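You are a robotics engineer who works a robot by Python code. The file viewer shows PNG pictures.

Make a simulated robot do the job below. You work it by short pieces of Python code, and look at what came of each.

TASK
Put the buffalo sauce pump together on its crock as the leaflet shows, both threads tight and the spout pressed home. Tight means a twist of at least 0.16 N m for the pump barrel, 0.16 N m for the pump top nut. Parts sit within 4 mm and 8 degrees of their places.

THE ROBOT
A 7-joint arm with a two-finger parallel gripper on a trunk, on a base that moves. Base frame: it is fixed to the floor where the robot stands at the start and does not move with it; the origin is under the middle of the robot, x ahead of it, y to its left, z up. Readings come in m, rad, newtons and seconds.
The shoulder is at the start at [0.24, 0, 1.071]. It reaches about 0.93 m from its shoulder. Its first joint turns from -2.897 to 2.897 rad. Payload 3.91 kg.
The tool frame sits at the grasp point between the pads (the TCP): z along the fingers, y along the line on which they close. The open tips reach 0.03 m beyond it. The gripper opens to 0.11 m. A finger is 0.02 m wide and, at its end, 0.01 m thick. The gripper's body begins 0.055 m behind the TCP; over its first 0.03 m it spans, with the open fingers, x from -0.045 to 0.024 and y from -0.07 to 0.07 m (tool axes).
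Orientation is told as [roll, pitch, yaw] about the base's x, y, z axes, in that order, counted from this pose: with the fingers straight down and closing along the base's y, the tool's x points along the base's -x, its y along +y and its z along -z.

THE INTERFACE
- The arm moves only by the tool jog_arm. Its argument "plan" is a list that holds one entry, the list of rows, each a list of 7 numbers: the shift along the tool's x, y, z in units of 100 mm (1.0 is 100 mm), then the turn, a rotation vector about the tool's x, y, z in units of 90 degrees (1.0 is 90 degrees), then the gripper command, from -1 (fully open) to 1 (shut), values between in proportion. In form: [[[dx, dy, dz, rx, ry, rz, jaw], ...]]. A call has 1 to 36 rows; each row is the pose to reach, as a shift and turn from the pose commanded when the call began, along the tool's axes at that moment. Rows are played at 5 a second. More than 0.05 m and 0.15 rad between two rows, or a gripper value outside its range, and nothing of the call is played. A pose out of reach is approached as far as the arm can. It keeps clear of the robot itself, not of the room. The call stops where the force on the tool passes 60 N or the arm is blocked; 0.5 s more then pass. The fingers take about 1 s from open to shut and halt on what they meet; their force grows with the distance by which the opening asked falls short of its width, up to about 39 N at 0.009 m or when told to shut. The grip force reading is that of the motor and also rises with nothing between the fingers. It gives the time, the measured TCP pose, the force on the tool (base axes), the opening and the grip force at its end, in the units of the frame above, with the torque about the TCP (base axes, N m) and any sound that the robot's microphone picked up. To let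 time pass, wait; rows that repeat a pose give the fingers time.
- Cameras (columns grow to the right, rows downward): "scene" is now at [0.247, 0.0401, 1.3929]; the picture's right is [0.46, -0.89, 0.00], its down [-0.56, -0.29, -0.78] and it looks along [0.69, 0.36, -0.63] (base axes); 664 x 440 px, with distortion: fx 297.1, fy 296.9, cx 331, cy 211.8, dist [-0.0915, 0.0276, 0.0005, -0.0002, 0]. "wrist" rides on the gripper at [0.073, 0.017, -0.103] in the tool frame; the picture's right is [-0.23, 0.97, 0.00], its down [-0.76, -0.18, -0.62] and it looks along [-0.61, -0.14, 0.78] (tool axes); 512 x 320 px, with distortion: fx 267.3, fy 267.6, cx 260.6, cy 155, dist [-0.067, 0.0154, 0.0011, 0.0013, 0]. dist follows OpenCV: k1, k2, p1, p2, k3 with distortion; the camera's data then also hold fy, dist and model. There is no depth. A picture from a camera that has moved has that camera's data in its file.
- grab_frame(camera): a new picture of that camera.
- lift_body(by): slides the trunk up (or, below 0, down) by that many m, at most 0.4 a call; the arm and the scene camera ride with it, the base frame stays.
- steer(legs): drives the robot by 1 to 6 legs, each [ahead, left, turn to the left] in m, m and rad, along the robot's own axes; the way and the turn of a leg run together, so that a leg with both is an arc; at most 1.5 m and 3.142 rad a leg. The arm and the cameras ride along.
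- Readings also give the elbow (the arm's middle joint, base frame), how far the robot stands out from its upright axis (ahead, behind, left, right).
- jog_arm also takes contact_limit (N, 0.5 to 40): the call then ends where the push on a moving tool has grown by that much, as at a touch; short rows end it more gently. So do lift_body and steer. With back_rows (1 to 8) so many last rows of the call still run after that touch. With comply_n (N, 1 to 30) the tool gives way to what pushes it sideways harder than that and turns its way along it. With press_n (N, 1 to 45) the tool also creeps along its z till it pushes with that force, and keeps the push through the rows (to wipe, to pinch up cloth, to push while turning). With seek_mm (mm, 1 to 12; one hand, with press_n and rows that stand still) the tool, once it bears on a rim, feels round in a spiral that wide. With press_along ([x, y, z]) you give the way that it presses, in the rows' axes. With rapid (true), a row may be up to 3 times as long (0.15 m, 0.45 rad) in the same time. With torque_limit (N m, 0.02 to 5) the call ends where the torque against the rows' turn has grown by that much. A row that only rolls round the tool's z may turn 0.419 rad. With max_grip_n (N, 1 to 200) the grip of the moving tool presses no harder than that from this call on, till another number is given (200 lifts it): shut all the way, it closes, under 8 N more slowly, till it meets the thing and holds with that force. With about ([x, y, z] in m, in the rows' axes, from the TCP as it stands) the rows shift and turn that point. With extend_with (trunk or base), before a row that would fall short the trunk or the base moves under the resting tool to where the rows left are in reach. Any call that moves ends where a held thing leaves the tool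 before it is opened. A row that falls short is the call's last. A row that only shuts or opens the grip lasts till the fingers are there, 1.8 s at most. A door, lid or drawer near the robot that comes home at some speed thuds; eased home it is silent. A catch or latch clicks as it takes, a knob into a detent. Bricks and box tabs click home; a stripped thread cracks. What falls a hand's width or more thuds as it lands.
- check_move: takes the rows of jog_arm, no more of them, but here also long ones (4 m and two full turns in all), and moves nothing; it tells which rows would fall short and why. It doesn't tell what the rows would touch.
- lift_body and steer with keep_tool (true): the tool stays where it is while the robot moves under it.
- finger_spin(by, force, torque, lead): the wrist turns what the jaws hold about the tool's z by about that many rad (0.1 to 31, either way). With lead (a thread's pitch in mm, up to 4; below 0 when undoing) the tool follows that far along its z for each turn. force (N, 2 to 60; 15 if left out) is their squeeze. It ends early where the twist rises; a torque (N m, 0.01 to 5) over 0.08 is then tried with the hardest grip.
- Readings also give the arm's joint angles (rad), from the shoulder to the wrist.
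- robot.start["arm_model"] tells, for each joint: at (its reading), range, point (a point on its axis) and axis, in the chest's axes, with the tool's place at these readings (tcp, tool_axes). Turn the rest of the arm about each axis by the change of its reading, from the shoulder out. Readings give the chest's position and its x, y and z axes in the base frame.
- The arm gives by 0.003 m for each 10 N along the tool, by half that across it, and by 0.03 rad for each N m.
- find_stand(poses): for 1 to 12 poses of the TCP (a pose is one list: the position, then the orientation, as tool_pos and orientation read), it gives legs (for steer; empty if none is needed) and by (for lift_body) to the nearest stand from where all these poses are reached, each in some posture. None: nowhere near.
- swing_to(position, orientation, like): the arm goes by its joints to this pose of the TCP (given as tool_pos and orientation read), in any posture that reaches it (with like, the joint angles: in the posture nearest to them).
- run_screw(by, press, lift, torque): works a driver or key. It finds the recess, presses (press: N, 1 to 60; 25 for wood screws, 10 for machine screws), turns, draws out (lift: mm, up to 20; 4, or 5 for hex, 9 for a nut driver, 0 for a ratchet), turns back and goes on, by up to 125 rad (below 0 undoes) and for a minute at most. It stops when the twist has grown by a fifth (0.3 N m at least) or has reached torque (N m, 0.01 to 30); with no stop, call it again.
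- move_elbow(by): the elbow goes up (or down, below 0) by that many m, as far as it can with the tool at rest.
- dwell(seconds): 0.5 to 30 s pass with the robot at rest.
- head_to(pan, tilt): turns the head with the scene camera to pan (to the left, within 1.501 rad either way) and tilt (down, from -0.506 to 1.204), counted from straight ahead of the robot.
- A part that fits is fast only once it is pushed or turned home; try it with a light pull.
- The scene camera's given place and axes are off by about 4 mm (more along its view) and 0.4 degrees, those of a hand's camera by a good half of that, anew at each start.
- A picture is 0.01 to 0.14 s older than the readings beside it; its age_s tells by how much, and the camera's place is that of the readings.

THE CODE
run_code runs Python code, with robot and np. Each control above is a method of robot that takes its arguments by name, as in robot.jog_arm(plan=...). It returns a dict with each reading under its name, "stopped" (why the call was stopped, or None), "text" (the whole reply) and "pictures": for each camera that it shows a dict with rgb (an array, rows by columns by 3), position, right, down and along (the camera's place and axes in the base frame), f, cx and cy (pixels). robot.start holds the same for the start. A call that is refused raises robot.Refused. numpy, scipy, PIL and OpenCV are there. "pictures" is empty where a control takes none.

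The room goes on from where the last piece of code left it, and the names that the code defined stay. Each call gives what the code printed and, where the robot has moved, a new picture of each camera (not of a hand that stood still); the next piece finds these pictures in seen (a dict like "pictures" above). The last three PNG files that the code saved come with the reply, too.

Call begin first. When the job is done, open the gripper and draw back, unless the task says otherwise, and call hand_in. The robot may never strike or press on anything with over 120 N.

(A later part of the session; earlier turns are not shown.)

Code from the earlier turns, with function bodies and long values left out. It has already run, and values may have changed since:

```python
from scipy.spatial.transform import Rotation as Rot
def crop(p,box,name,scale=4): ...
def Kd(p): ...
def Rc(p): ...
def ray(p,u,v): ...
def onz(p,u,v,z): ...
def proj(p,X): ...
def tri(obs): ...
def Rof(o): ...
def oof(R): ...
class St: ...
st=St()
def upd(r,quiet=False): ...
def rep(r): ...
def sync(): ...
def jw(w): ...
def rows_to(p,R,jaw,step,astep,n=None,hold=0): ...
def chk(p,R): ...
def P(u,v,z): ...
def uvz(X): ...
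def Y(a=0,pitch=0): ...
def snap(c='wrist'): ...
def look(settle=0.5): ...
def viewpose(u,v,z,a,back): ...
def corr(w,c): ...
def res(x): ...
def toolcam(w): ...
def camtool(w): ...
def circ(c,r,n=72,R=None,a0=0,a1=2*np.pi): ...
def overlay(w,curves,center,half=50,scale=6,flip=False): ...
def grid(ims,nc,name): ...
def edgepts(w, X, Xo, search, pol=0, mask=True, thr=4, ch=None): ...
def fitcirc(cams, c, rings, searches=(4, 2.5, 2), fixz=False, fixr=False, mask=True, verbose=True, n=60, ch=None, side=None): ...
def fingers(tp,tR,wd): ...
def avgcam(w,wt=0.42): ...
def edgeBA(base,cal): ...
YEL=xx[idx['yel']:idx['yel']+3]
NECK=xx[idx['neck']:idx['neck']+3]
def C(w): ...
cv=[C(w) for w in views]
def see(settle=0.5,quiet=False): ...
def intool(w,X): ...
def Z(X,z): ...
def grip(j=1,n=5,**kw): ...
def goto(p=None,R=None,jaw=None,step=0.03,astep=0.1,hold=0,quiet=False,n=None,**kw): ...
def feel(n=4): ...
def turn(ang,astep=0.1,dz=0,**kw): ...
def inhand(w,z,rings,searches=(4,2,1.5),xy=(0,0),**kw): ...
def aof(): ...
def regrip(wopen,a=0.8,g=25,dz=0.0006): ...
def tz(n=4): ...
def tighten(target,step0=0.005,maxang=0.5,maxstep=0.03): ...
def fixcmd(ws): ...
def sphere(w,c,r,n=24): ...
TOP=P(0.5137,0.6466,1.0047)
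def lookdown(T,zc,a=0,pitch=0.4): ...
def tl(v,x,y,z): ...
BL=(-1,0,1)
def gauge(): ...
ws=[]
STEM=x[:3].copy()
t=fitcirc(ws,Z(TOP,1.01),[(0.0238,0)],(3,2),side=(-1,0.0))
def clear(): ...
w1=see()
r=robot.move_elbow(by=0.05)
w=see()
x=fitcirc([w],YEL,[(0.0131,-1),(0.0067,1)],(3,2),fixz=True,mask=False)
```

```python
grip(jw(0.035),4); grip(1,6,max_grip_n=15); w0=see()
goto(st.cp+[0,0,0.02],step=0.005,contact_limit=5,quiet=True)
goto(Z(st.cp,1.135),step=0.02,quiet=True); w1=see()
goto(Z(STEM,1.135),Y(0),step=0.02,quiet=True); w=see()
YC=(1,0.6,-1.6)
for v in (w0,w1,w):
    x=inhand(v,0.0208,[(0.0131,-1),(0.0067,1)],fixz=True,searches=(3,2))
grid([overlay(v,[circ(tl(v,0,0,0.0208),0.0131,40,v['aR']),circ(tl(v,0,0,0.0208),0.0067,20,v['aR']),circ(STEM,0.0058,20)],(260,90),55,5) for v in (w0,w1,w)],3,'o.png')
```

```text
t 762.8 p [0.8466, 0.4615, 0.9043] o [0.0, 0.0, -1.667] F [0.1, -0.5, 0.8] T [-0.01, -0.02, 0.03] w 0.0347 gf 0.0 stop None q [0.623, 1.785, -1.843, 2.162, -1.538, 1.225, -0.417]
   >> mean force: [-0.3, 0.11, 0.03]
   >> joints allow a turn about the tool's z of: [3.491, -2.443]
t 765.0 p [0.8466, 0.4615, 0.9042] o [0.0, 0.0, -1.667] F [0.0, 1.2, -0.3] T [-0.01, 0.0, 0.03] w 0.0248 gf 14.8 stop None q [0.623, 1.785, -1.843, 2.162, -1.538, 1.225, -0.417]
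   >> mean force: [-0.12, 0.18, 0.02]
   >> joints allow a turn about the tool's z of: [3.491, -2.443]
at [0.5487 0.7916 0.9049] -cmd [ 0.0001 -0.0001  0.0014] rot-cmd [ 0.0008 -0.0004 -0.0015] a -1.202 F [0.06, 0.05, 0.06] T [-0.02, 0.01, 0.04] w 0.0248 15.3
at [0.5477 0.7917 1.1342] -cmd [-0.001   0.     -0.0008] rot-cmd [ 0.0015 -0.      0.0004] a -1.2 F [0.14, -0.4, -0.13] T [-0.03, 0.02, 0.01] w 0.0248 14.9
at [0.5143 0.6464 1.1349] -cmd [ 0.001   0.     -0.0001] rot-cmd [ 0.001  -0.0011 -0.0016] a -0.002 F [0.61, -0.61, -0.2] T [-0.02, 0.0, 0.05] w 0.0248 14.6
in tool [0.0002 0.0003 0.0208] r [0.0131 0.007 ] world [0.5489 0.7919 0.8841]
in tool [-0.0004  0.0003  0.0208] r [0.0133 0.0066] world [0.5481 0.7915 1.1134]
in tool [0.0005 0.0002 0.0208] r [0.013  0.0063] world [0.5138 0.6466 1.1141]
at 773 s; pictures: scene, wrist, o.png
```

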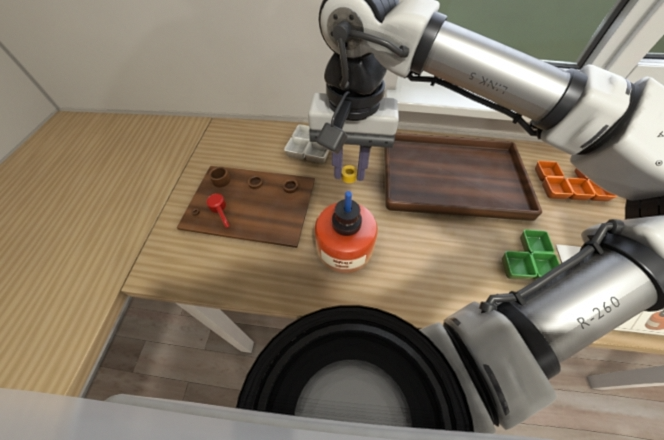

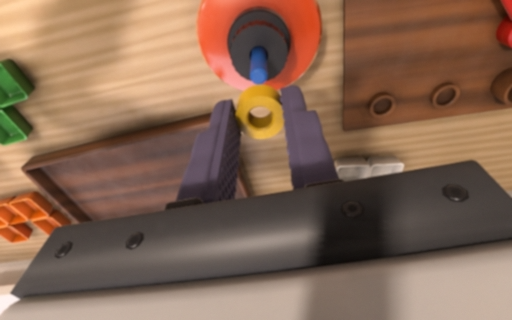

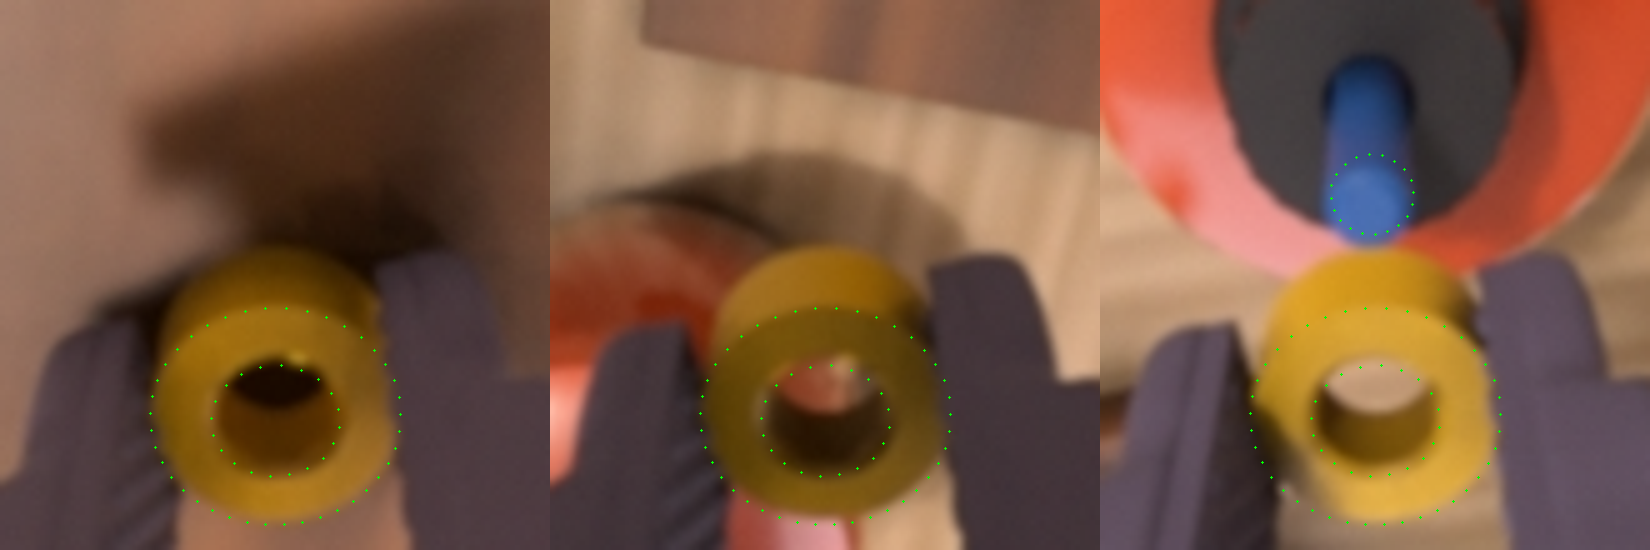

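```python
STEM=P(0.5139,0.6464,1.056)
s=fitcirc([w],STEM,[(0.0058,-1)],(3,2),side=(-1,0.3),ch=BL,n=30,fixz=True,mask=False); print(intool(w,s[:3]))
t=fitcirc([w],Z(STEM,1.0094),[(0.0237,0)],(3,2),side=(-0.7,0.2),fixz=True,fixr=True,mask=False); print(intool(w,t[:3]))
goto(Z(STEM+P(0.0003,-0.0001,0),1.12),step=0.005,quiet=True); w1=see()
s=fitcirc([w1],STEM,[(0.0058,-1)],(3,2),side=(-0.3,0.3),ch=BL,n=40,fixz=True,fixr=True,mask=False); print(intool(w1,s[:3]))
t=fitcirc([w1],Z(STEM,1.0094),[(0.0237,0)],(3,2),side=(-0.6,0.2),fixz=True,fixr=True,mask=False); print(intool(w1,t[:3]))
r=goto(Z(st.cp,1.097),step=0.004,contact_limit=2.5,quiet=True); w2=see()
grid([overlay(v,[circ(tl(v,0,0,0.036),0.0067,20,v['aR']),circ(STEM,0.0058,20)],(260,90),55,6) for v in (w1,w2)],2,'o.png')
```

```text
c [0.5141 0.6455 1.056 ] r [0.0061] n 19 mad 0.1
[ 0.00022484 -0.00097528  0.07891299]
c [0.5149 0.6456 1.0094] r [0.0237] n 20 mad 0.16
[-0.00056198 -0.00101131  0.12551342]
at [0.5144 0.6453 1.1209] -cmd [ 0.0002 -0.001   0.0009] rot-cmd [ 0.0011 -0.0008 -0.0007] a -0.001 F [-0.08, 0.0, -0.21] T [-0.01, 0.0, 0.01] w 0.0248 14.6
c [0.5139 0.645  1.056 ] r [0.0058] n 10 mad 0.42
[ 0.00050568 -0.00036042  0.06490913]
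c [0.5148 0.6452 1.0094] r [0.0237] n 16 mad 0.12
[-0.00040473 -0.00021644  0.11150959]
at [0.5144 0.6454 1.0976] -cmd [ 0.0002 -0.0009  0.0006] rot-cmd [ 0.0011 -0.0007 -0.0016] a -0.002 F [-0.19, 0.02, -0.12] T [0.03, 0.02, -0.03] w 0.0248 14.2
at 777 s; pictures: scene, wrist, o.png
```

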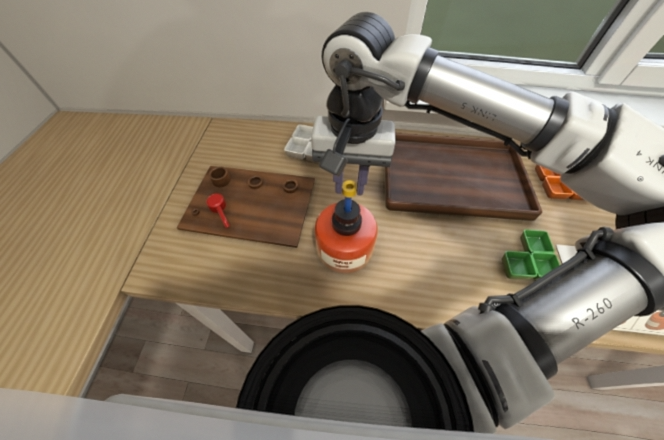

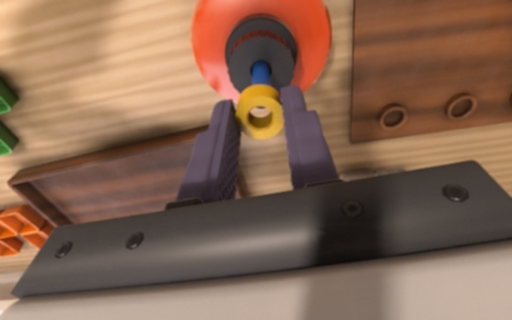

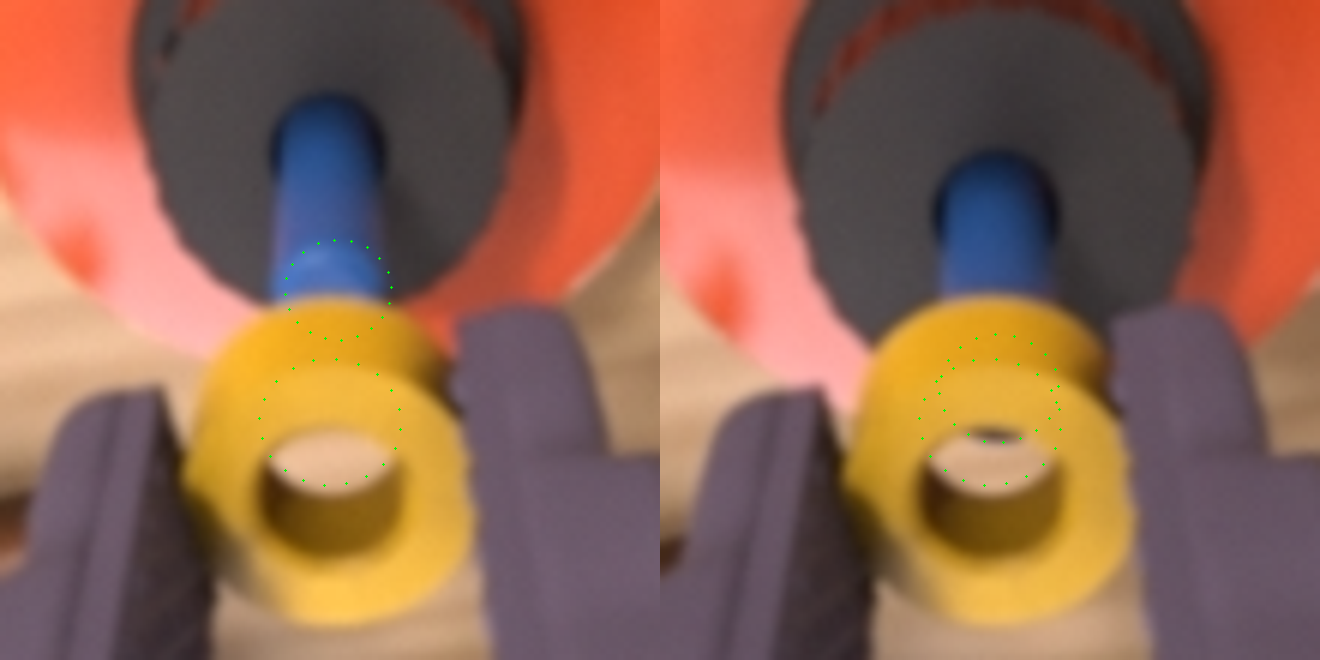

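```python
goto(st.cp+P(-0.0003,0.0006,0),n=2,quiet=True)
r=goto(Z(st.cp,1.083),step=0.001,contact_limit=2.5); w1=see(); w=w1
if not r['stopped']:
    r=goto(Z(st.cp,1.051),step=0.003,contact_limit=2.5); w=see()
grid([overlay(v,[],(260,110),60,5) for v in (w1,w)],2,'o.png')
```

```text
t 780.7 p [0.7493, 0.3468, 1.0831] o [0.002, -0.001, -0.466] F [-0.1, 0.2, -0.5] T [-0.03, 0.01, -0.01] w 0.0248 gf 15.2 stop None q [1.164, 1.772, -1.244, 2.321, -1.201, 1.663, -1.915]
   >> joints allow a turn about the tool's z of: [1.745, -1.047]
at [0.5131 0.6467 1.0831] -cmd [-0.0008 -0.0002  0.0001] rot-cmd [ 0.0012 -0.0011 -0.0016] a -0.002 F [-0.08, 0.17, 0.23] T [-0.03, -0.02, -0.01] w 0.0248 14.9
t 783.8 p [0.7491, 0.3479, 1.0517] o [0.002, -0.001, -0.466] F [0.0, 1.0, 0.1] T [0.02, 0.01, 0.03] w 0.0248 gf 14.7 stop None q [1.169, 1.742, -1.332, 2.356, -1.281, 1.613, -1.908]
   >> joints allow a turn about the tool's z of: [2.443, -1.047]
at [0.5141 0.6461 1.0522] -cmd [ 0.0002 -0.0008  0.0012] rot-cmd [ 0.0009 -0.0018 -0.0014] a -0.001 F [0.08, -0.35, 0.05] T [0.01, 0.06, -0.02] w 0.0248 14.4
at 784 s; pictures: scene, wrist, o.png
```

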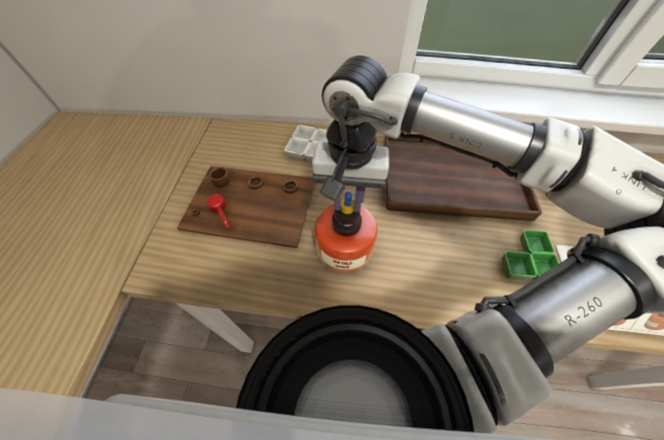

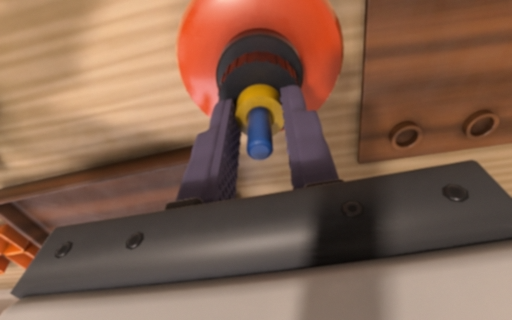

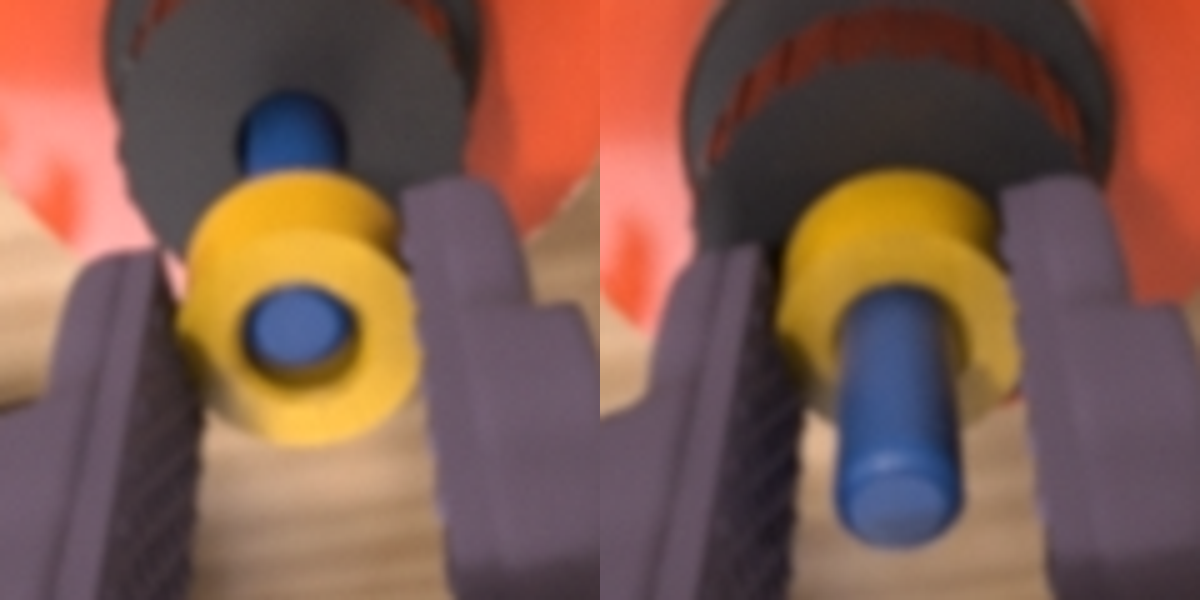

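```python
goto(st.cp+P(0,-0.0003,0),n=1,quiet=True)
r=goto(Z(st.cp,1.040),step=0.0008,contact_limit=2.5); feel(1)
grip(jw(0.05),5)
goto(Z(st.cp,1.11),step=0.012,quiet=True)
goto(jaw=-1,n=4,quiet=True)
ws=[]
for a in (0.8,0,-0.9,-1.8):
    goto(Z(TOP,1.115),Y(a),astep=0.14,quiet=True); ws.append(see())
fixcmd(ws)
x=fitcirc(ws,STEM,[(0.0056,-1)],(3,2),side=(-1,0.3),ch=BL,n=30); STEM2=x[:3].copy()
t=fitcirc(ws,Z(TOP,1.0245),[(0.0131,-1)],(3,2),side=(-0.7,0.3))
grid([overlay(w,[circ(x[:3],x[3],16),circ(t[:3],t[3],30)],proj(w,STEM-[0,0,0.03]),50,5) for w in ws],2,'o.png')
goto(Z(TOP,1.12),Y(0),astep=0.14,quiet=True)
```

```text
t 786.7 p [0.7493, 0.3482, 1.048] o [0.002, -0.001, -0.466] F [-0.3, 0.7, 1.0] T [0.02, -0.02, 0.01] w 0.0248 gf 14.7 stop stopped in row 7: the force on the tool changed by as much as was asked; the commanded pose now lies on the row's line, as far along as the tool got q [1.171, 1.738, -1.34, 2.36, -1.29, 1.609, -1.908]
   >> joints allow a turn about the tool's z of: [2.443, -1.047]
   >> stopped in row 7: the force on the tool changed by as much as was asked; the commanded pose now lies on the row's line, as far along as the tool got
p [0.5136 0.6473 1.048 ] F uvz [ 0.16 -0.2  -0.29] T uvz [0.   0.   0.02]
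t 789.0 p [0.7494, 0.3482, 1.048] o [0.002, -0.001, -0.466] F [0.0, -0.6, 0.5] T [-0.04, 0.04, 0.01] w 0.0496 gf 0.0 stop None q [1.171, 1.738, -1.34, 2.36, -1.29, 1.609, -1.908]
   >> mean force: [-0.1, -0.15, -0.01]
   >> joints allow a turn about the tool's z of: [2.443, -1.047]
at [0.5152 0.645  1.1144] -cmd [ 0.0015 -0.0016 -0.0006] rot-cmd [0.003  0.0009 0.0018] a 0.802 F [-0.14, 0.35, -0.05] T [0.0, 0.0, 0.0] w 0.1099 0.0
at [0.5144 0.6468 1.1141] -cmd [ 0.0007  0.0002 -0.0009] rot-cmd [-0.002   0.0015  0.0026] a 0.003 F [0.36, 0.6, -0.33] T [0.05, -0.01, -0.01] w 0.1099 0.0
at [0.5152 0.6473 1.1142] -cmd [ 0.0015  0.0007 -0.0008] rot-cmd [-0.0005  0.0032  0.0039] a -0.896 F [0.07, 0.11, 0.11] T [0.03, -0.01, 0.0] w 0.1099 0.1
at [0.5135 0.647  1.1149] -cmd [-0.0002  0.0004 -0.0001] rot-cmd [-0.0023 -0.0016  0.0032] a -1.797 F [0.2, -0.1, 0.39] T [-0.02, -0.01, 0.01] w 0.1099 0.1
fix [ 0.0009 -0.0001 -0.0006] [-0.0005  0.001   0.0029]
c [0.5142 0.6461 1.0547] r [0.0061] n 72 mad 0.4
c [0.5151 0.6458 1.0237] r [0.0135] n 83 mad 0.25
at 804 s; pictures: scene, wrist, o.png
```

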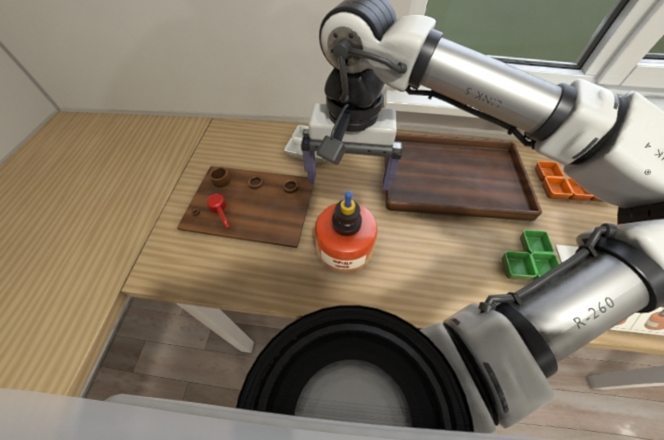

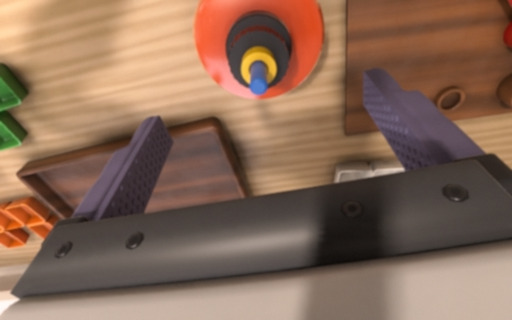

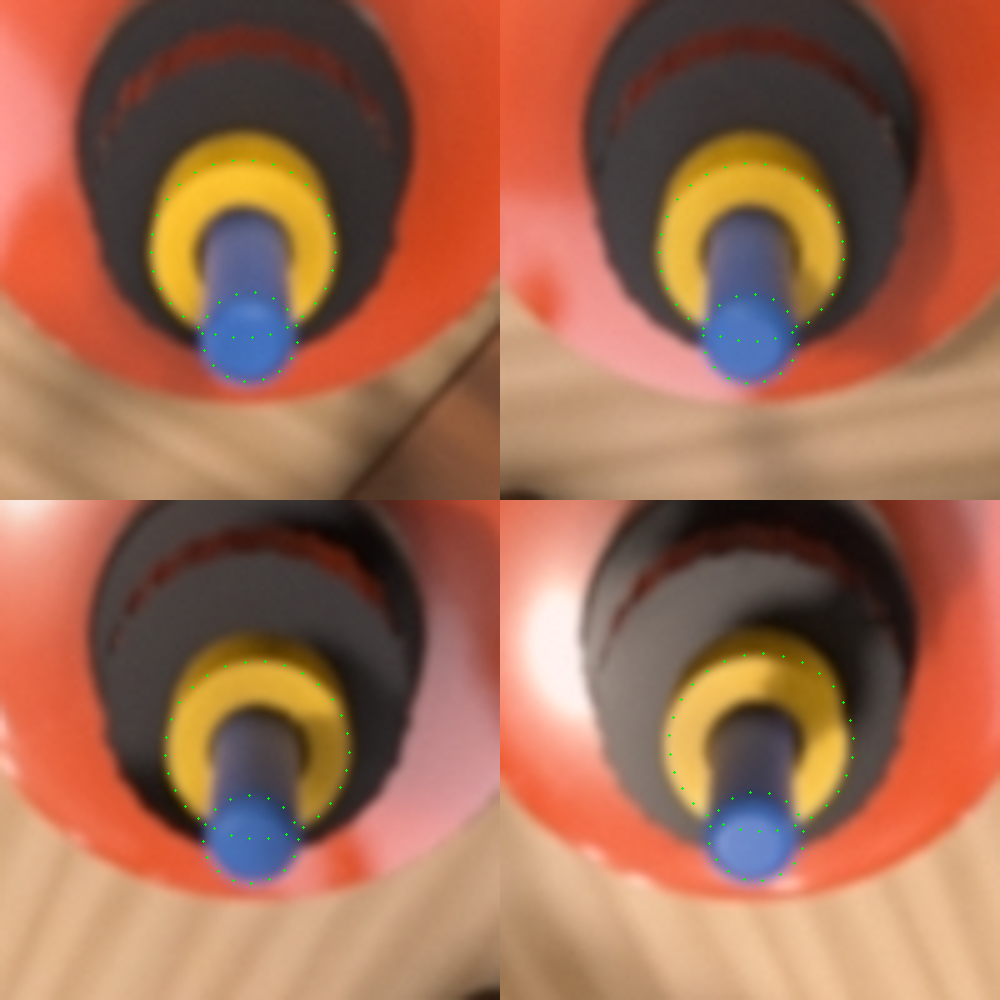

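```python
s=snap('scene')
# crock radius from a wrist view
for i in (12,14,15):
    pass
cr=fitcirc([cv[i] for i in range(12,17)],Z(NECK,0.945),[(0.0655,-1)],(6,3,2),side=(-1,-0.1),ch=(1,-1,0),fixz=True)
# correct scene camera by the pump's stem tip and yellow collar
print(proj(s,STEM),proj(s,Z(TOP,1.0245)))
grid([overlay(s,[circ(Z(NECK,0.945),cr[3],60),circ(Z(NECK,0.866),cr[3],60),circ(STEM,0.0058,10)],(347,232),45,12)],1,'s.png')
```

```text
c [0.5145 0.6458 0.945 ] r [0.0663] n 119 mad 0.56
[346.01799348 197.04060691] [345.19530269 207.85679567]
at 804 s; pictures: s.png
```

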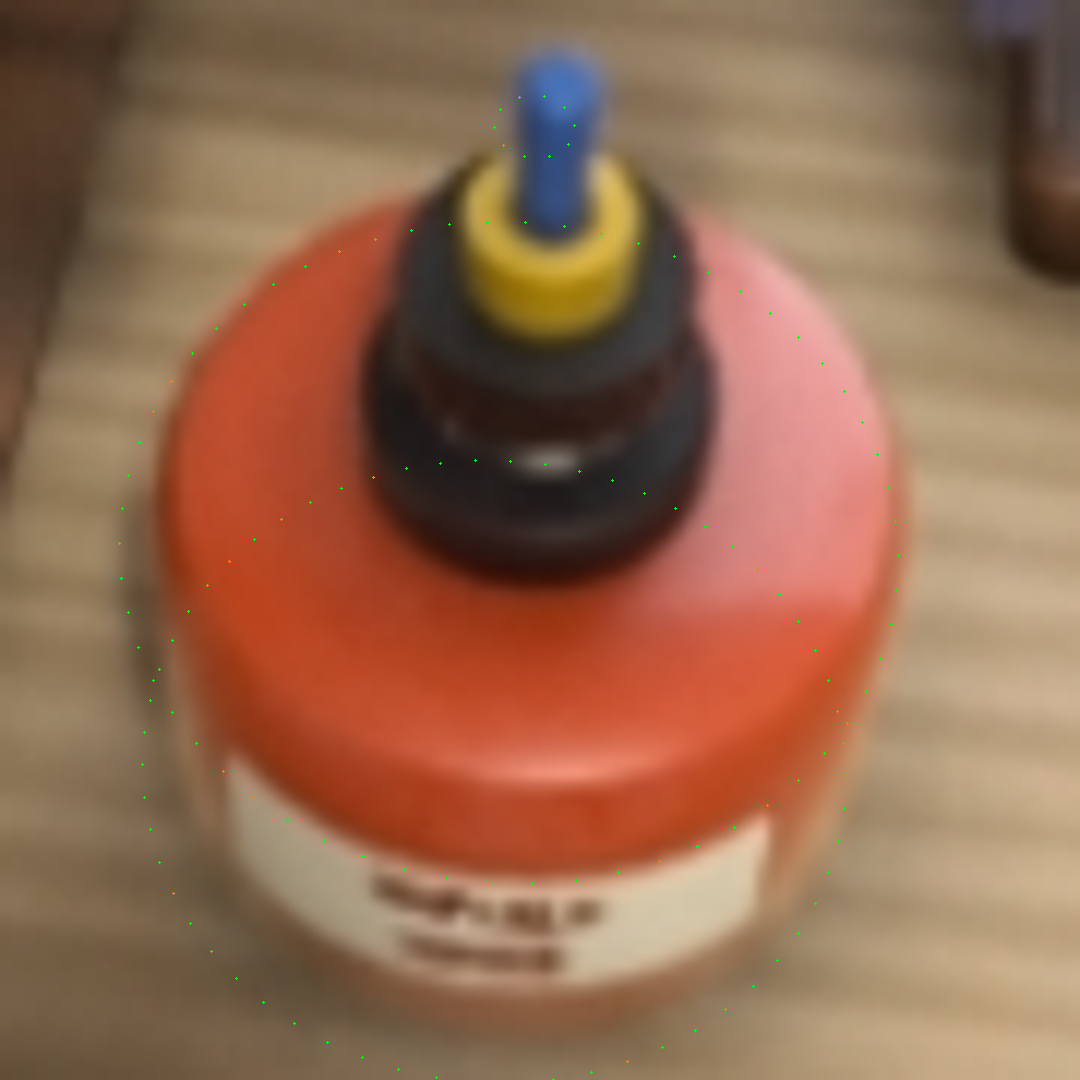

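```python
def oncyl(p,u,v,c,r):
    o,d=ray(p,u,v); oc=o[:2]-c[:2]; a=d[:2]@d[:2]; b=2*oc@d[:2]; cc=oc@oc-r*r
    t=(-b-np.sqrt(b*b-4*a*cc))/(2*a); return o+t*d
def bearing(X,c):
    d=uvz(np.array(X)-c); return np.degrees(np.arctan2(d[1],d[0]))%360
an=[]
for (x_,y_) in ((230,753),(769,817),(238,862),(753,915)):
    X=oncyl(s,302+(x_+.5)/12-.5-2.05,187+(y_+.5)/12-.5+3.4,STEM,0.0645); an.append(bearing(X,STEM)); print(uvz(X),an[-1])
print('label bearing',np.mean(an[:2]),np.mean(an[2:]))
SPO=P(0.5928,0.9726,0.8905)
goto(P(0.56,0.85,1.12),Y(0),quiet=True)
goto(Z(SPO,1.02),Y(0),quiet=True)
ws=[]
for a,z,back,pitch in ((0.7,0.99,0,0),(0,0.99,0,0),(-0.9,0.99,0,0),(-1.9,0.99,0,0),(-2.6,0.99,0,0)):
    p,_=viewpose(0.585,0.965,z,a,back); R=Y(a,pitch)
    goto(p,R,astep=0.14,quiet=True); ws.append(see())
RD=(1,-1,-0.0)
x=fitcirc(ws,SPO,[(0.021,-1)],(3,2),side=(-1,0.0),ch=(1,-1.5,0))
grid([overlay(w,[circ(x[:3],x[3],30),circ(Z(x,0.868),x[3],30)],proj(w,P(0.57,0.955,0.88)),80,4) for w in ws],3,'o.png')
print([proj(w,P(0.57,0.955,0.88)).round() for w in ws])
```

```text
[0.4689 0.6926 0.9244] 134.24615166692922
[0.4677 0.6014 0.924 ] 224.24615166692922
[0.4689 0.6926 0.883 ] 134.24615166692922
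[0.4684 0.6007 0.8848] 225.12564843786168
label bearing 179.24615166692922 179.68590005239545
at [0.5863 0.9639 0.9907] -cmd [ 0.0013 -0.0011  0.0007] rot-cmd [ 0.0026 -0.005  -0.0059] a 0.694 F [0.02, 0.06, -0.08] T [-0.02, 0.01, -0.02] w 0.1099 0.0
at [0.5852 0.9654 0.9907] -cmd [0.0002 0.0004 0.0007] rot-cmd [-0.0023 -0.0065 -0.0042] a -0.004 F [0.23, 0.16, -0.22] T [0.0, 0.0, 0.02] w 0.1099 0.0
at [0.5854 0.9647 0.9908] -cmd [ 0.0004 -0.0003  0.0008] rot-cmd [-0.0013 -0.0049 -0.0066] a -0.907 F [-0.32, 0.03, 0.06] T [-0.03, 0.0, -0.01] w 0.1099 0.1
at [0.5852 0.965  0.9905] -cmd [0.0002 0.     0.0005] rot-cmd [ 0.0011 -0.0063 -0.0052] a -1.905 F [0.0, 0.03, -0.23] T [-0.03, -0.01, -0.01] w 0.1099 0.1
at [0.5854 0.9651 0.9909] -cmd [0.0004 0.0001 0.0009] rot-cmd [ 0.0003 -0.0032 -0.0018] a -2.602 F [-0.19, 0.1, -0.19] T [-0.03, -0.02, -0.01] w 0.1099 0.2
c [0.5932 0.9722 0.8915] r [0.0207] n 150 mad 0.2
[array([258.,  35.]), array([241.,  43.]), array([236.,  63.]), array([250.,  81.]), array([266.,  82.])]
at 818 s; pictures: scene, wrist, o.png
```

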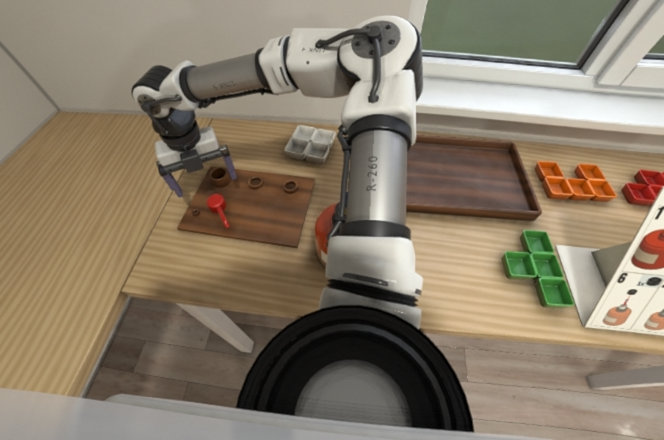

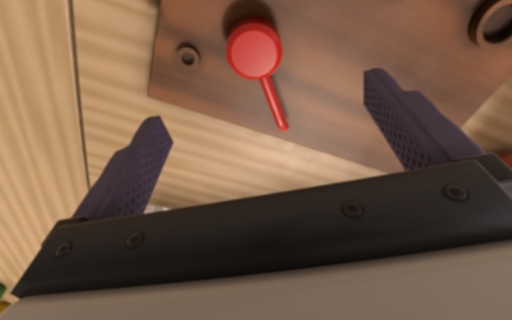

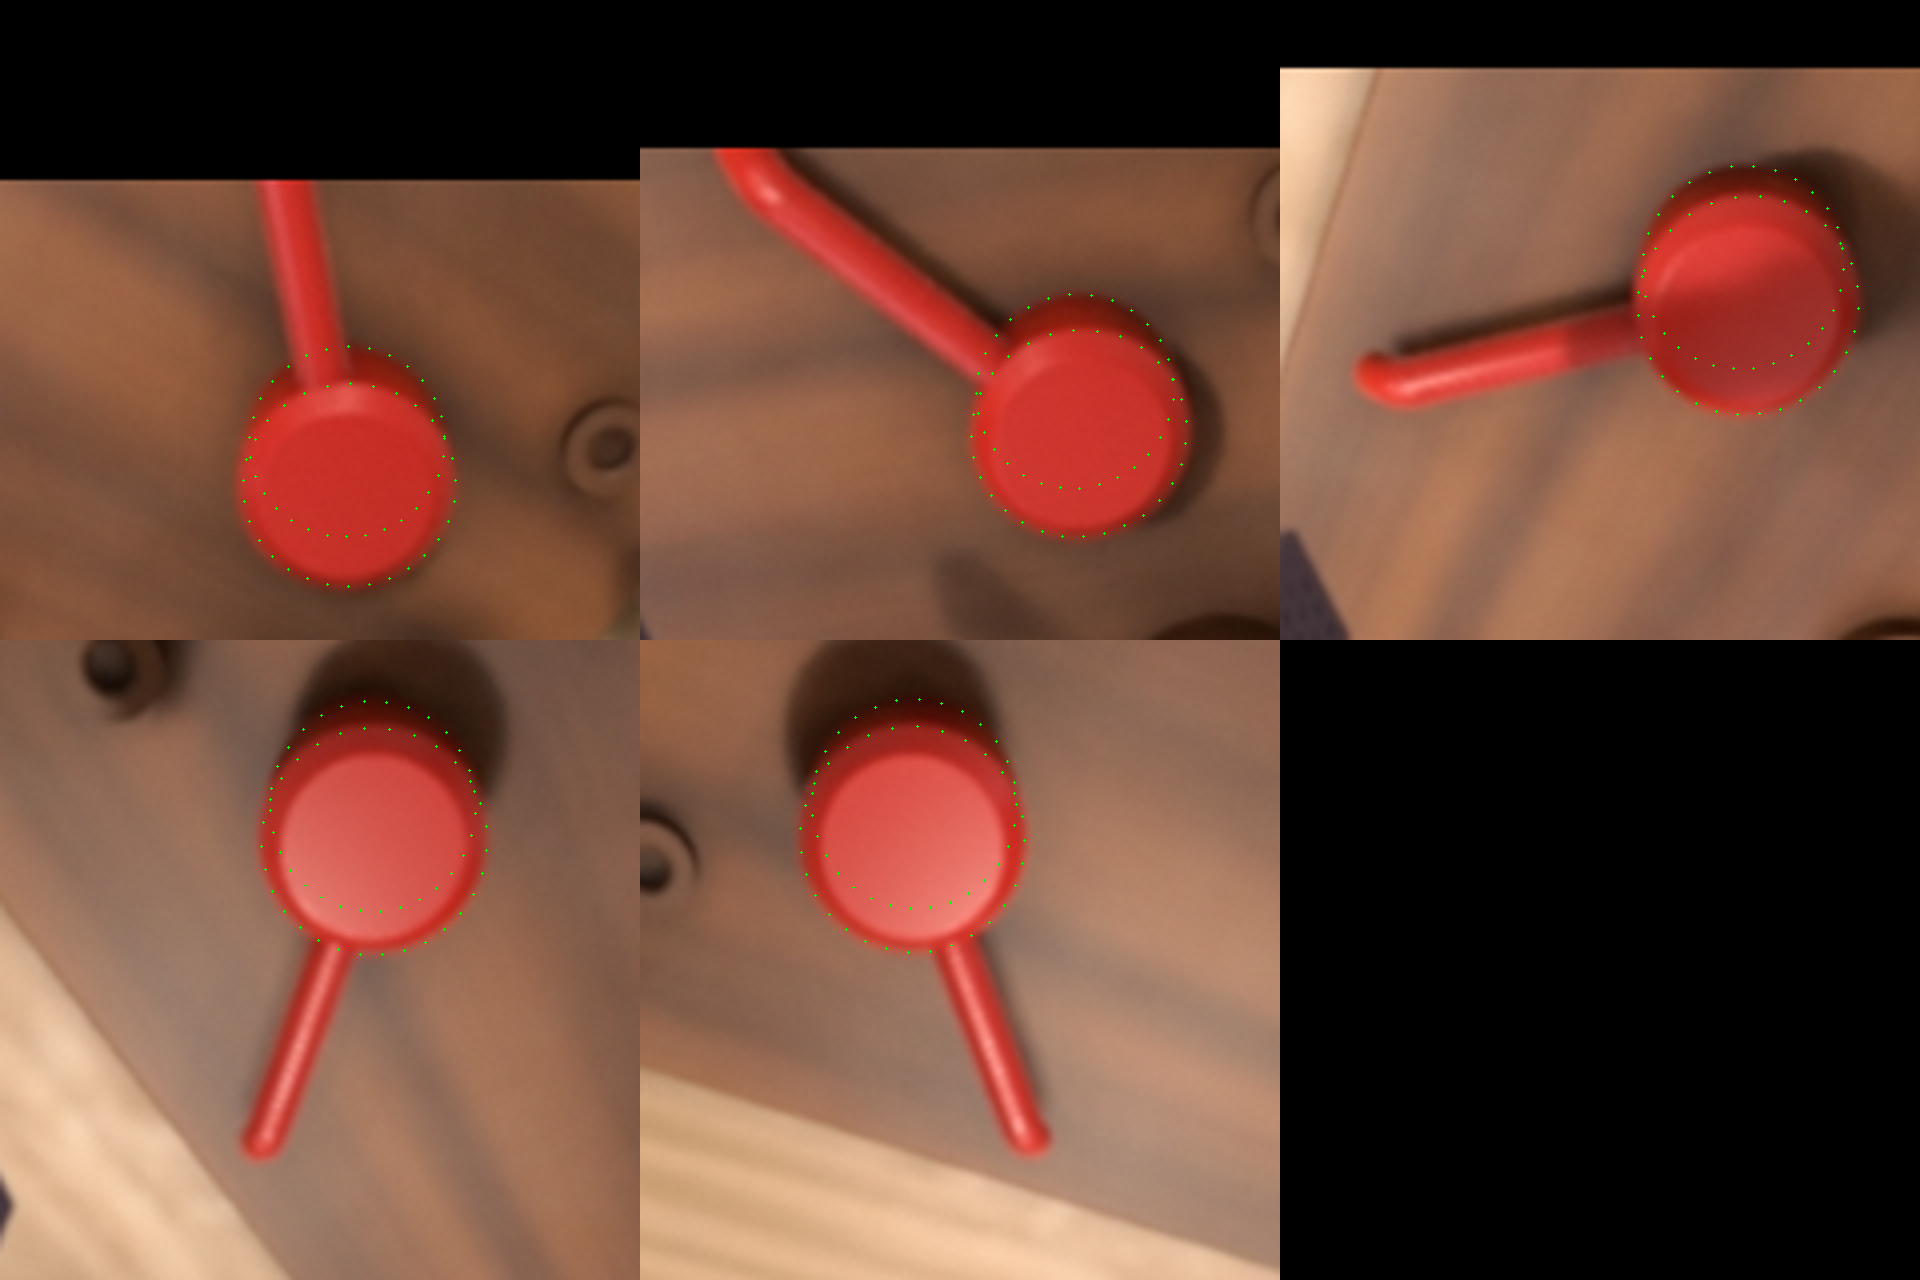

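```python
SPO=x[:3].copy(); fixcmd(ws)
def cpx(w,x_,y_,k): 
    c=proj(w,P(0.57,0.955,0.88)); return round(c[0]-80)+(x_-640*(k%3)+.5)/4-.5, round(c[1]-80)+(y_-640*(k//3)+.5)/4-.5
for k,(x_,y_) in enumerate([(287,185),(772,196),(1408,389),(268,1128),(1024,1128)]):
    X=onz(ws[k],*cpx(ws[k],x_,y_,k),0.881); print(uvz(X),bearing(X,SPO))
X,e=tri([(ws[k],*cpx(ws[k],x_,y_,k)) for k,(x_,y_) in ((1,(772,196)),(2,(1408,389)),(3,(265,1135)),(4,(1027,1135)))]); print(uvz(X),e,bearing(X,SPO))
goto(Z(SPO,1.0),Y(-0.87),astep=0.14,quiet=True)
p,_=viewpose(0.58,0.96,0.945,-0.87,0.025); R=Y(-0.87,-0.85); print(chk(p,R))
goto(p,R,astep=0.08,contact_limit=5,quiet=True); w=see(); clear()
grid([overlay(w,[circ(SPO,0.0207,40),circ(Z(SPO,0.8685),0.0207,40)],proj(w,P(0.575,0.958,0.88)),90,7)],1,'o.png')
```

```text
fix [ 0.0005 -0.0002  0.0007] [ 0.0001 -0.0052 -0.0047]
[0.5518 0.939  0.881 ] 218.72725469675981
[0.54   0.9281 0.881 ] 219.6569442414248
[0.5385 0.9257 0.881 ] 220.48008888546482
[0.5377 0.9286 0.881 ] 218.15266699964087
[0.5363 0.9281 0.881 ] 217.77725702642618
[0.539  0.9297 0.8883] [0.0002, 0.0004, 0.001, 0.0008] 218.101159627025
every row is in reach
at [0.5637 0.9802 0.9441] -cmd [-0.0002  0.0011 -0.0009] rot-cmd [ 0.0047  0.0054 -0.0022] a -0.867 F [-0.14, 0.18, -0.3] T [-0.01, 0.02, 0.02] w 0.1099 0.1
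elbow [0.5025 0.7775 1.2478] wrist [0.4667 1.0969 1.0814] forearm axis to pump top 0.229
at 825 s; pictures: scene, wrist, o.png
```

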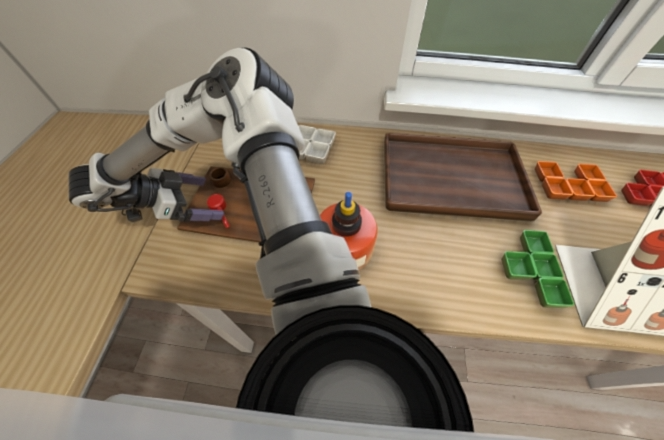

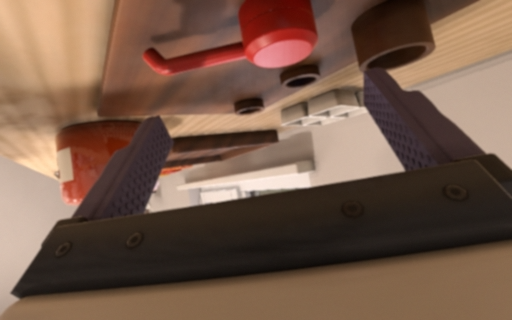

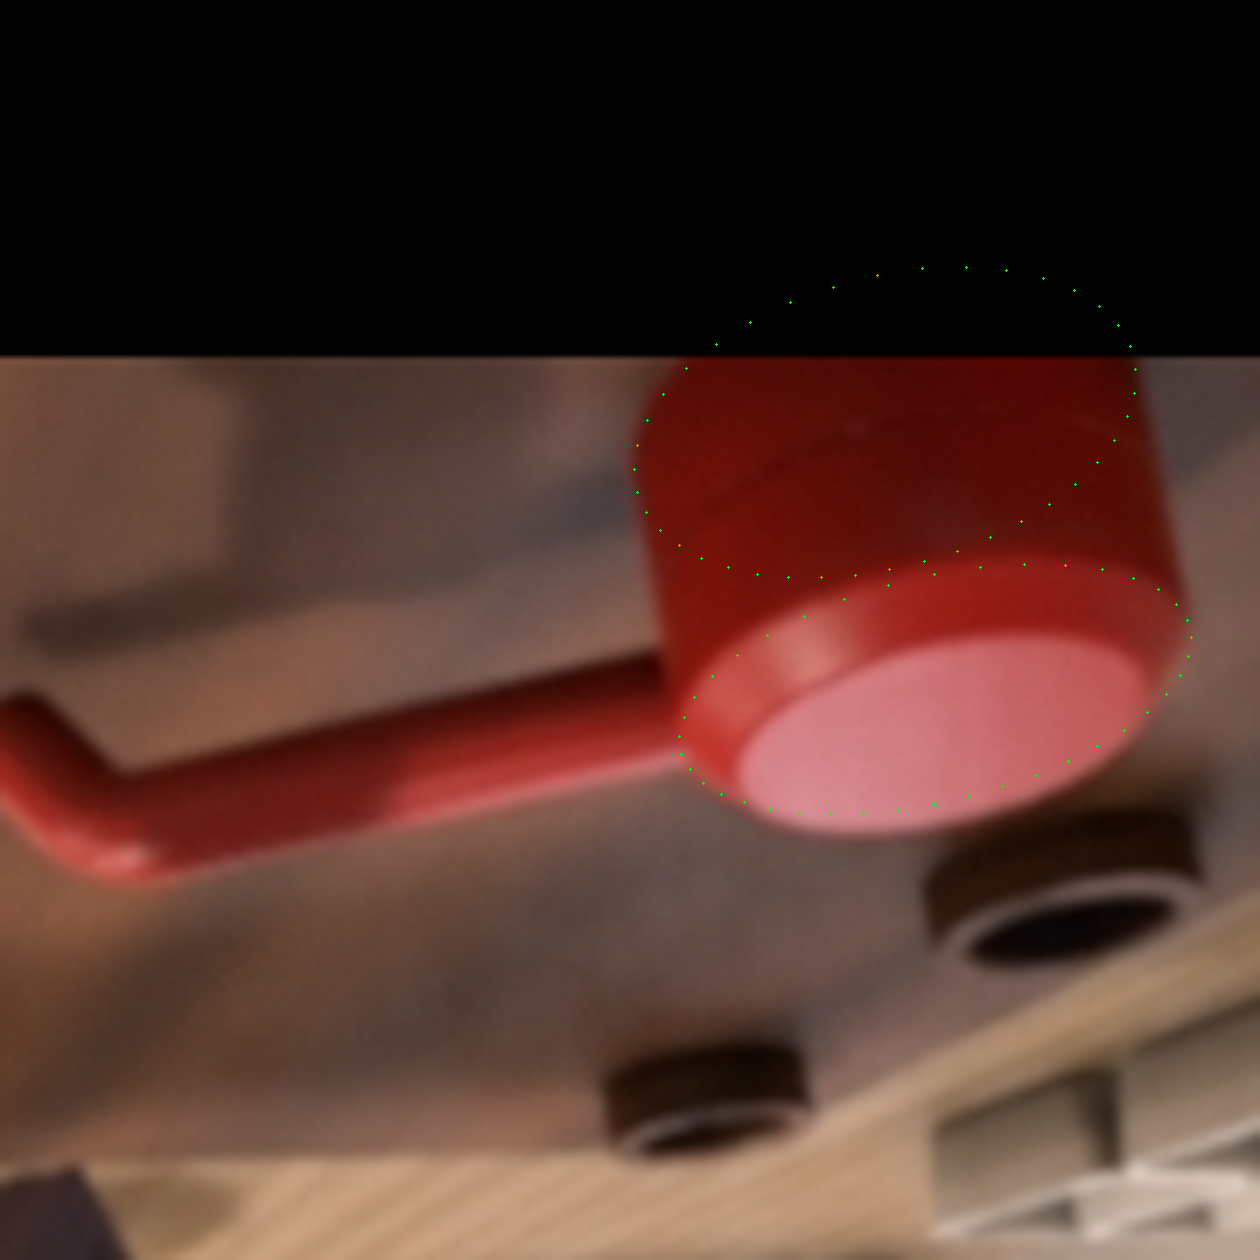

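```python
A_S=np.radians(38.3)
goto(P(0.57,0.97,1.0),Y(-0.87,-0.3),astep=0.08,quiet=True)
goto(Z(SPO,0.99),Y(A_S),jaw=jw(0.057),astep=0.12,quiet=True,hold=3); w1=see()
goto(Z(SPO,0.94),step=0.01,quiet=True,hold=2); w2=see(); fixcmd([w1,w2])
print(st.last['gripper_width'])
goto(Z(SPO,0.9045),Y(A_S),step=0.005,contact_limit=3,quiet=True); w=see()
for v in (w1,w2,w):
    x=fitcirc([v],SPO,[(0.0207,-1)],(3,2),side=(-0.7,0.1),ch=(1,-1.5,0),fixz=True,mask=False); print(intool(v,x[:3]).round(4))
NZ=SPO+P(np.cos(np.pi+A_S),np.sin(np.pi+A_S),0)[None,:]*np.linspace(0.022,0.068,12)[:,None]+[0,0,-0.0035]
grid([overlay(v,[circ(SPO,0.0207,40),NZ],(260,85),85,4) for v in (w2,w)],2,'o.png')
```

```text
at [0.5942 0.9724 0.9893] -cmd [ 0.001   0.0002 -0.0007] rot-cmd [-0.0015  0.0034  0.0005] a 0.669 F [0.16, 0.11, -0.25] T [0.01, -0.01, 0.0] w 0.0578 0.1
at [0.5938 0.9724 0.9413] -cmd [0.0006 0.0002 0.0013] rot-cmd [-0.0019  0.0022  0.001 ] a 0.669 F [-0.43, 0.15, 0.34] T [0.03, -0.02, -0.02] w 0.0578 0.1
fix [0.0008 0.0002 0.0003] [-0.0017  0.0028  0.0007]
0.0578
at [0.5921 0.9721 0.9032] -cmd [-0.0011 -0.0002 -0.0013] rot-cmd [-0.002   0.0026  0.0009] a 0.669 F [0.04, 0.07, -0.27] T [-0.03, 0.03, -0.02] w 0.0578 0.1
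c [0.593  0.9716 0.8915] r [0.0208] n 18 mad 0.06
[0.0011 0.0001 0.0978]
c [0.594  0.9718 0.8915] r [0.021] n 18 mad 0.09
[ 0.     -0.0005  0.0497]
c [0.5925 0.9721 0.8915] r [0.0206] n 18 mad 0.08
[-0.0003 -0.0002  0.0117]
at 835 s; pictures: scene, wrist, o.png
```

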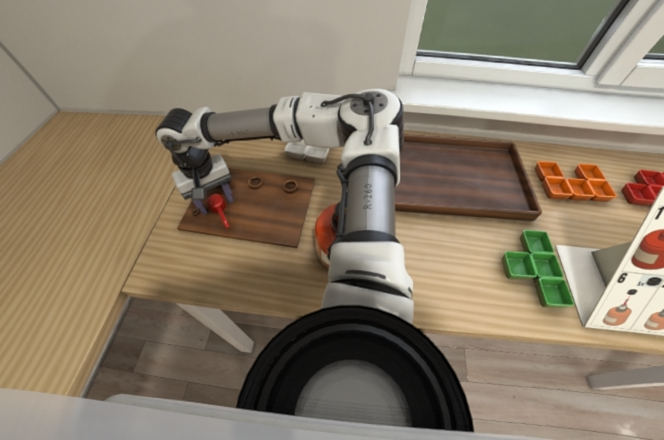

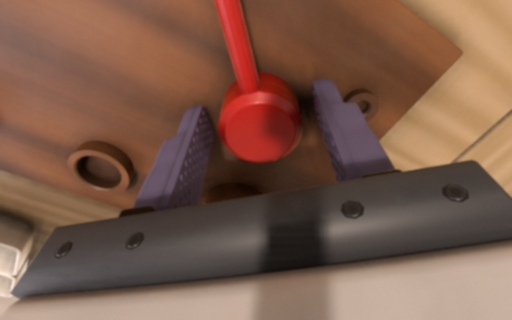

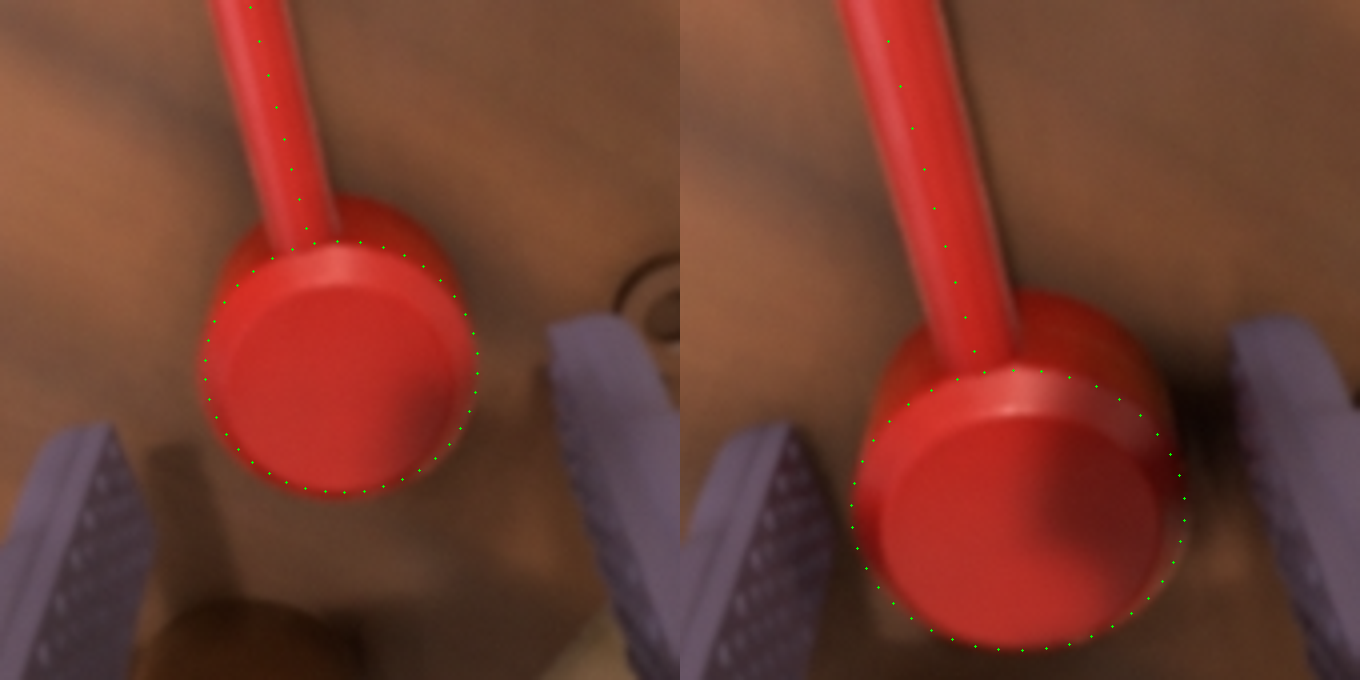

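```python
grip(jw(0.05),3); grip(1,6,max_grip_n=20); grip(1,3,max_grip_n=200); w0=see()
goto(st.cp+[0,0,0.02],step=0.005,contact_limit=5,quiet=True)
goto(Z(st.cp,1.15),step=0.02,quiet=True); w1=see()
STEM=P(0.5141,0.6463,1.0555)
goto(Z(STEM,1.15),Y(-0.008),step=0.02,quiet=True); w=see()
for v in (w0,w1,w):
    x=inhand(v,0.0122,[(0.0207,-1)],fixz=True,side=(-0.7,0.1),ch=(1,-1.5,0))
NZt=lambda v:np.array([tl(v,d,0,0.0157) for d in np.linspace(0.022,0.068,12)])
grid([overlay(v,[circ(tl(v,0,0,0.0122),0.0207,40,v['aR']),circ(tl(v,0,0,0.0357),0.0207,40,v['aR']),NZt(v),circ(STEM,0.0058,20)],(260,85),85,3) for v in (w0,w1,w)],3,'o.png')
```

```text
t 836.4 p [0.9644, 0.6033, 0.9036] o [-0.002, 0.003, 0.203] F [-0.4, 0.2, -0.8] T [0.01, 0.02, -0.02] w 0.0501 gf 0.1 stop None q [0.138, 1.632, -1.759, 1.676, -1.527, 1.381, -2.265]
   >> mean force: [0.15, 0.1, -0.2]
   >> joints allow a turn about the tool's z of: [5.236, -0.698]
t 838.4 p [0.9644, 0.6033, 0.9036] o [-0.002, 0.003, 0.203] F [-0.9, -0.4, 0.1] T [0.0, -0.03, -0.01] w 0.0411 gf 17.9 stop None q [0.138, 1.632, -1.759, 1.676, -1.527, 1.381, -2.265]
   >> mean force: [0.13, 0.06, 0.22]
   >> joints allow a turn about the tool's z of: [5.236, -0.698]
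t 839.1 p [0.9645, 0.6033, 0.9036] o [-0.002, 0.003, 0.203] F [0.3, -1.1, 0.0] T [-0.02, -0.02, 0.0] w 0.0408 gf 37.7 stop None q [0.136, 1.632, -1.759, 1.676, -1.527, 1.381, -2.265]
   >> mean force: [0.05, -0.07, -0.24]
   >> joints allow a turn about the tool's z of: [5.236, -0.698]
at [0.5922 0.9721 0.9032] -cmd [-0.001  -0.0001 -0.0013] rot-cmd [-0.002   0.0027  0.0009] a 0.669 F [0.13, -0.12, -0.28] T [-0.01, 0.06, 0.02] w 0.0408 37.8
at [0.5929 0.9705 1.1505] -cmd [-0.0003 -0.0018  0.0005] rot-cmd [-0.0013  0.0029  0.0012] a 0.67 F [0.16, 0.02, -0.27] T [0.0, 0.04, 0.03] w 0.0408 37.4
at [0.5121 0.6476 1.1504] -cmd [-0.002   0.0013  0.0004] rot-cmd [0.0055 0.0035 0.0016] a -0.006 F [-0.33, 0.06, -0.77] T [-0.03, 0.0, 0.04] w 0.0408 38.4
in tool [-0.0002  0.0001  0.0122] r [0.021] world [0.5922 0.9723 0.891 ]
in tool [-0.0002  0.0001  0.0122] r [0.021] world [0.593  0.9707 1.1383]
in tool [-0.0004  0.      0.0122] r [0.0208] world [0.5125 0.6477 1.1382]
at 849 s; pictures: scene, wrist, o.png
```

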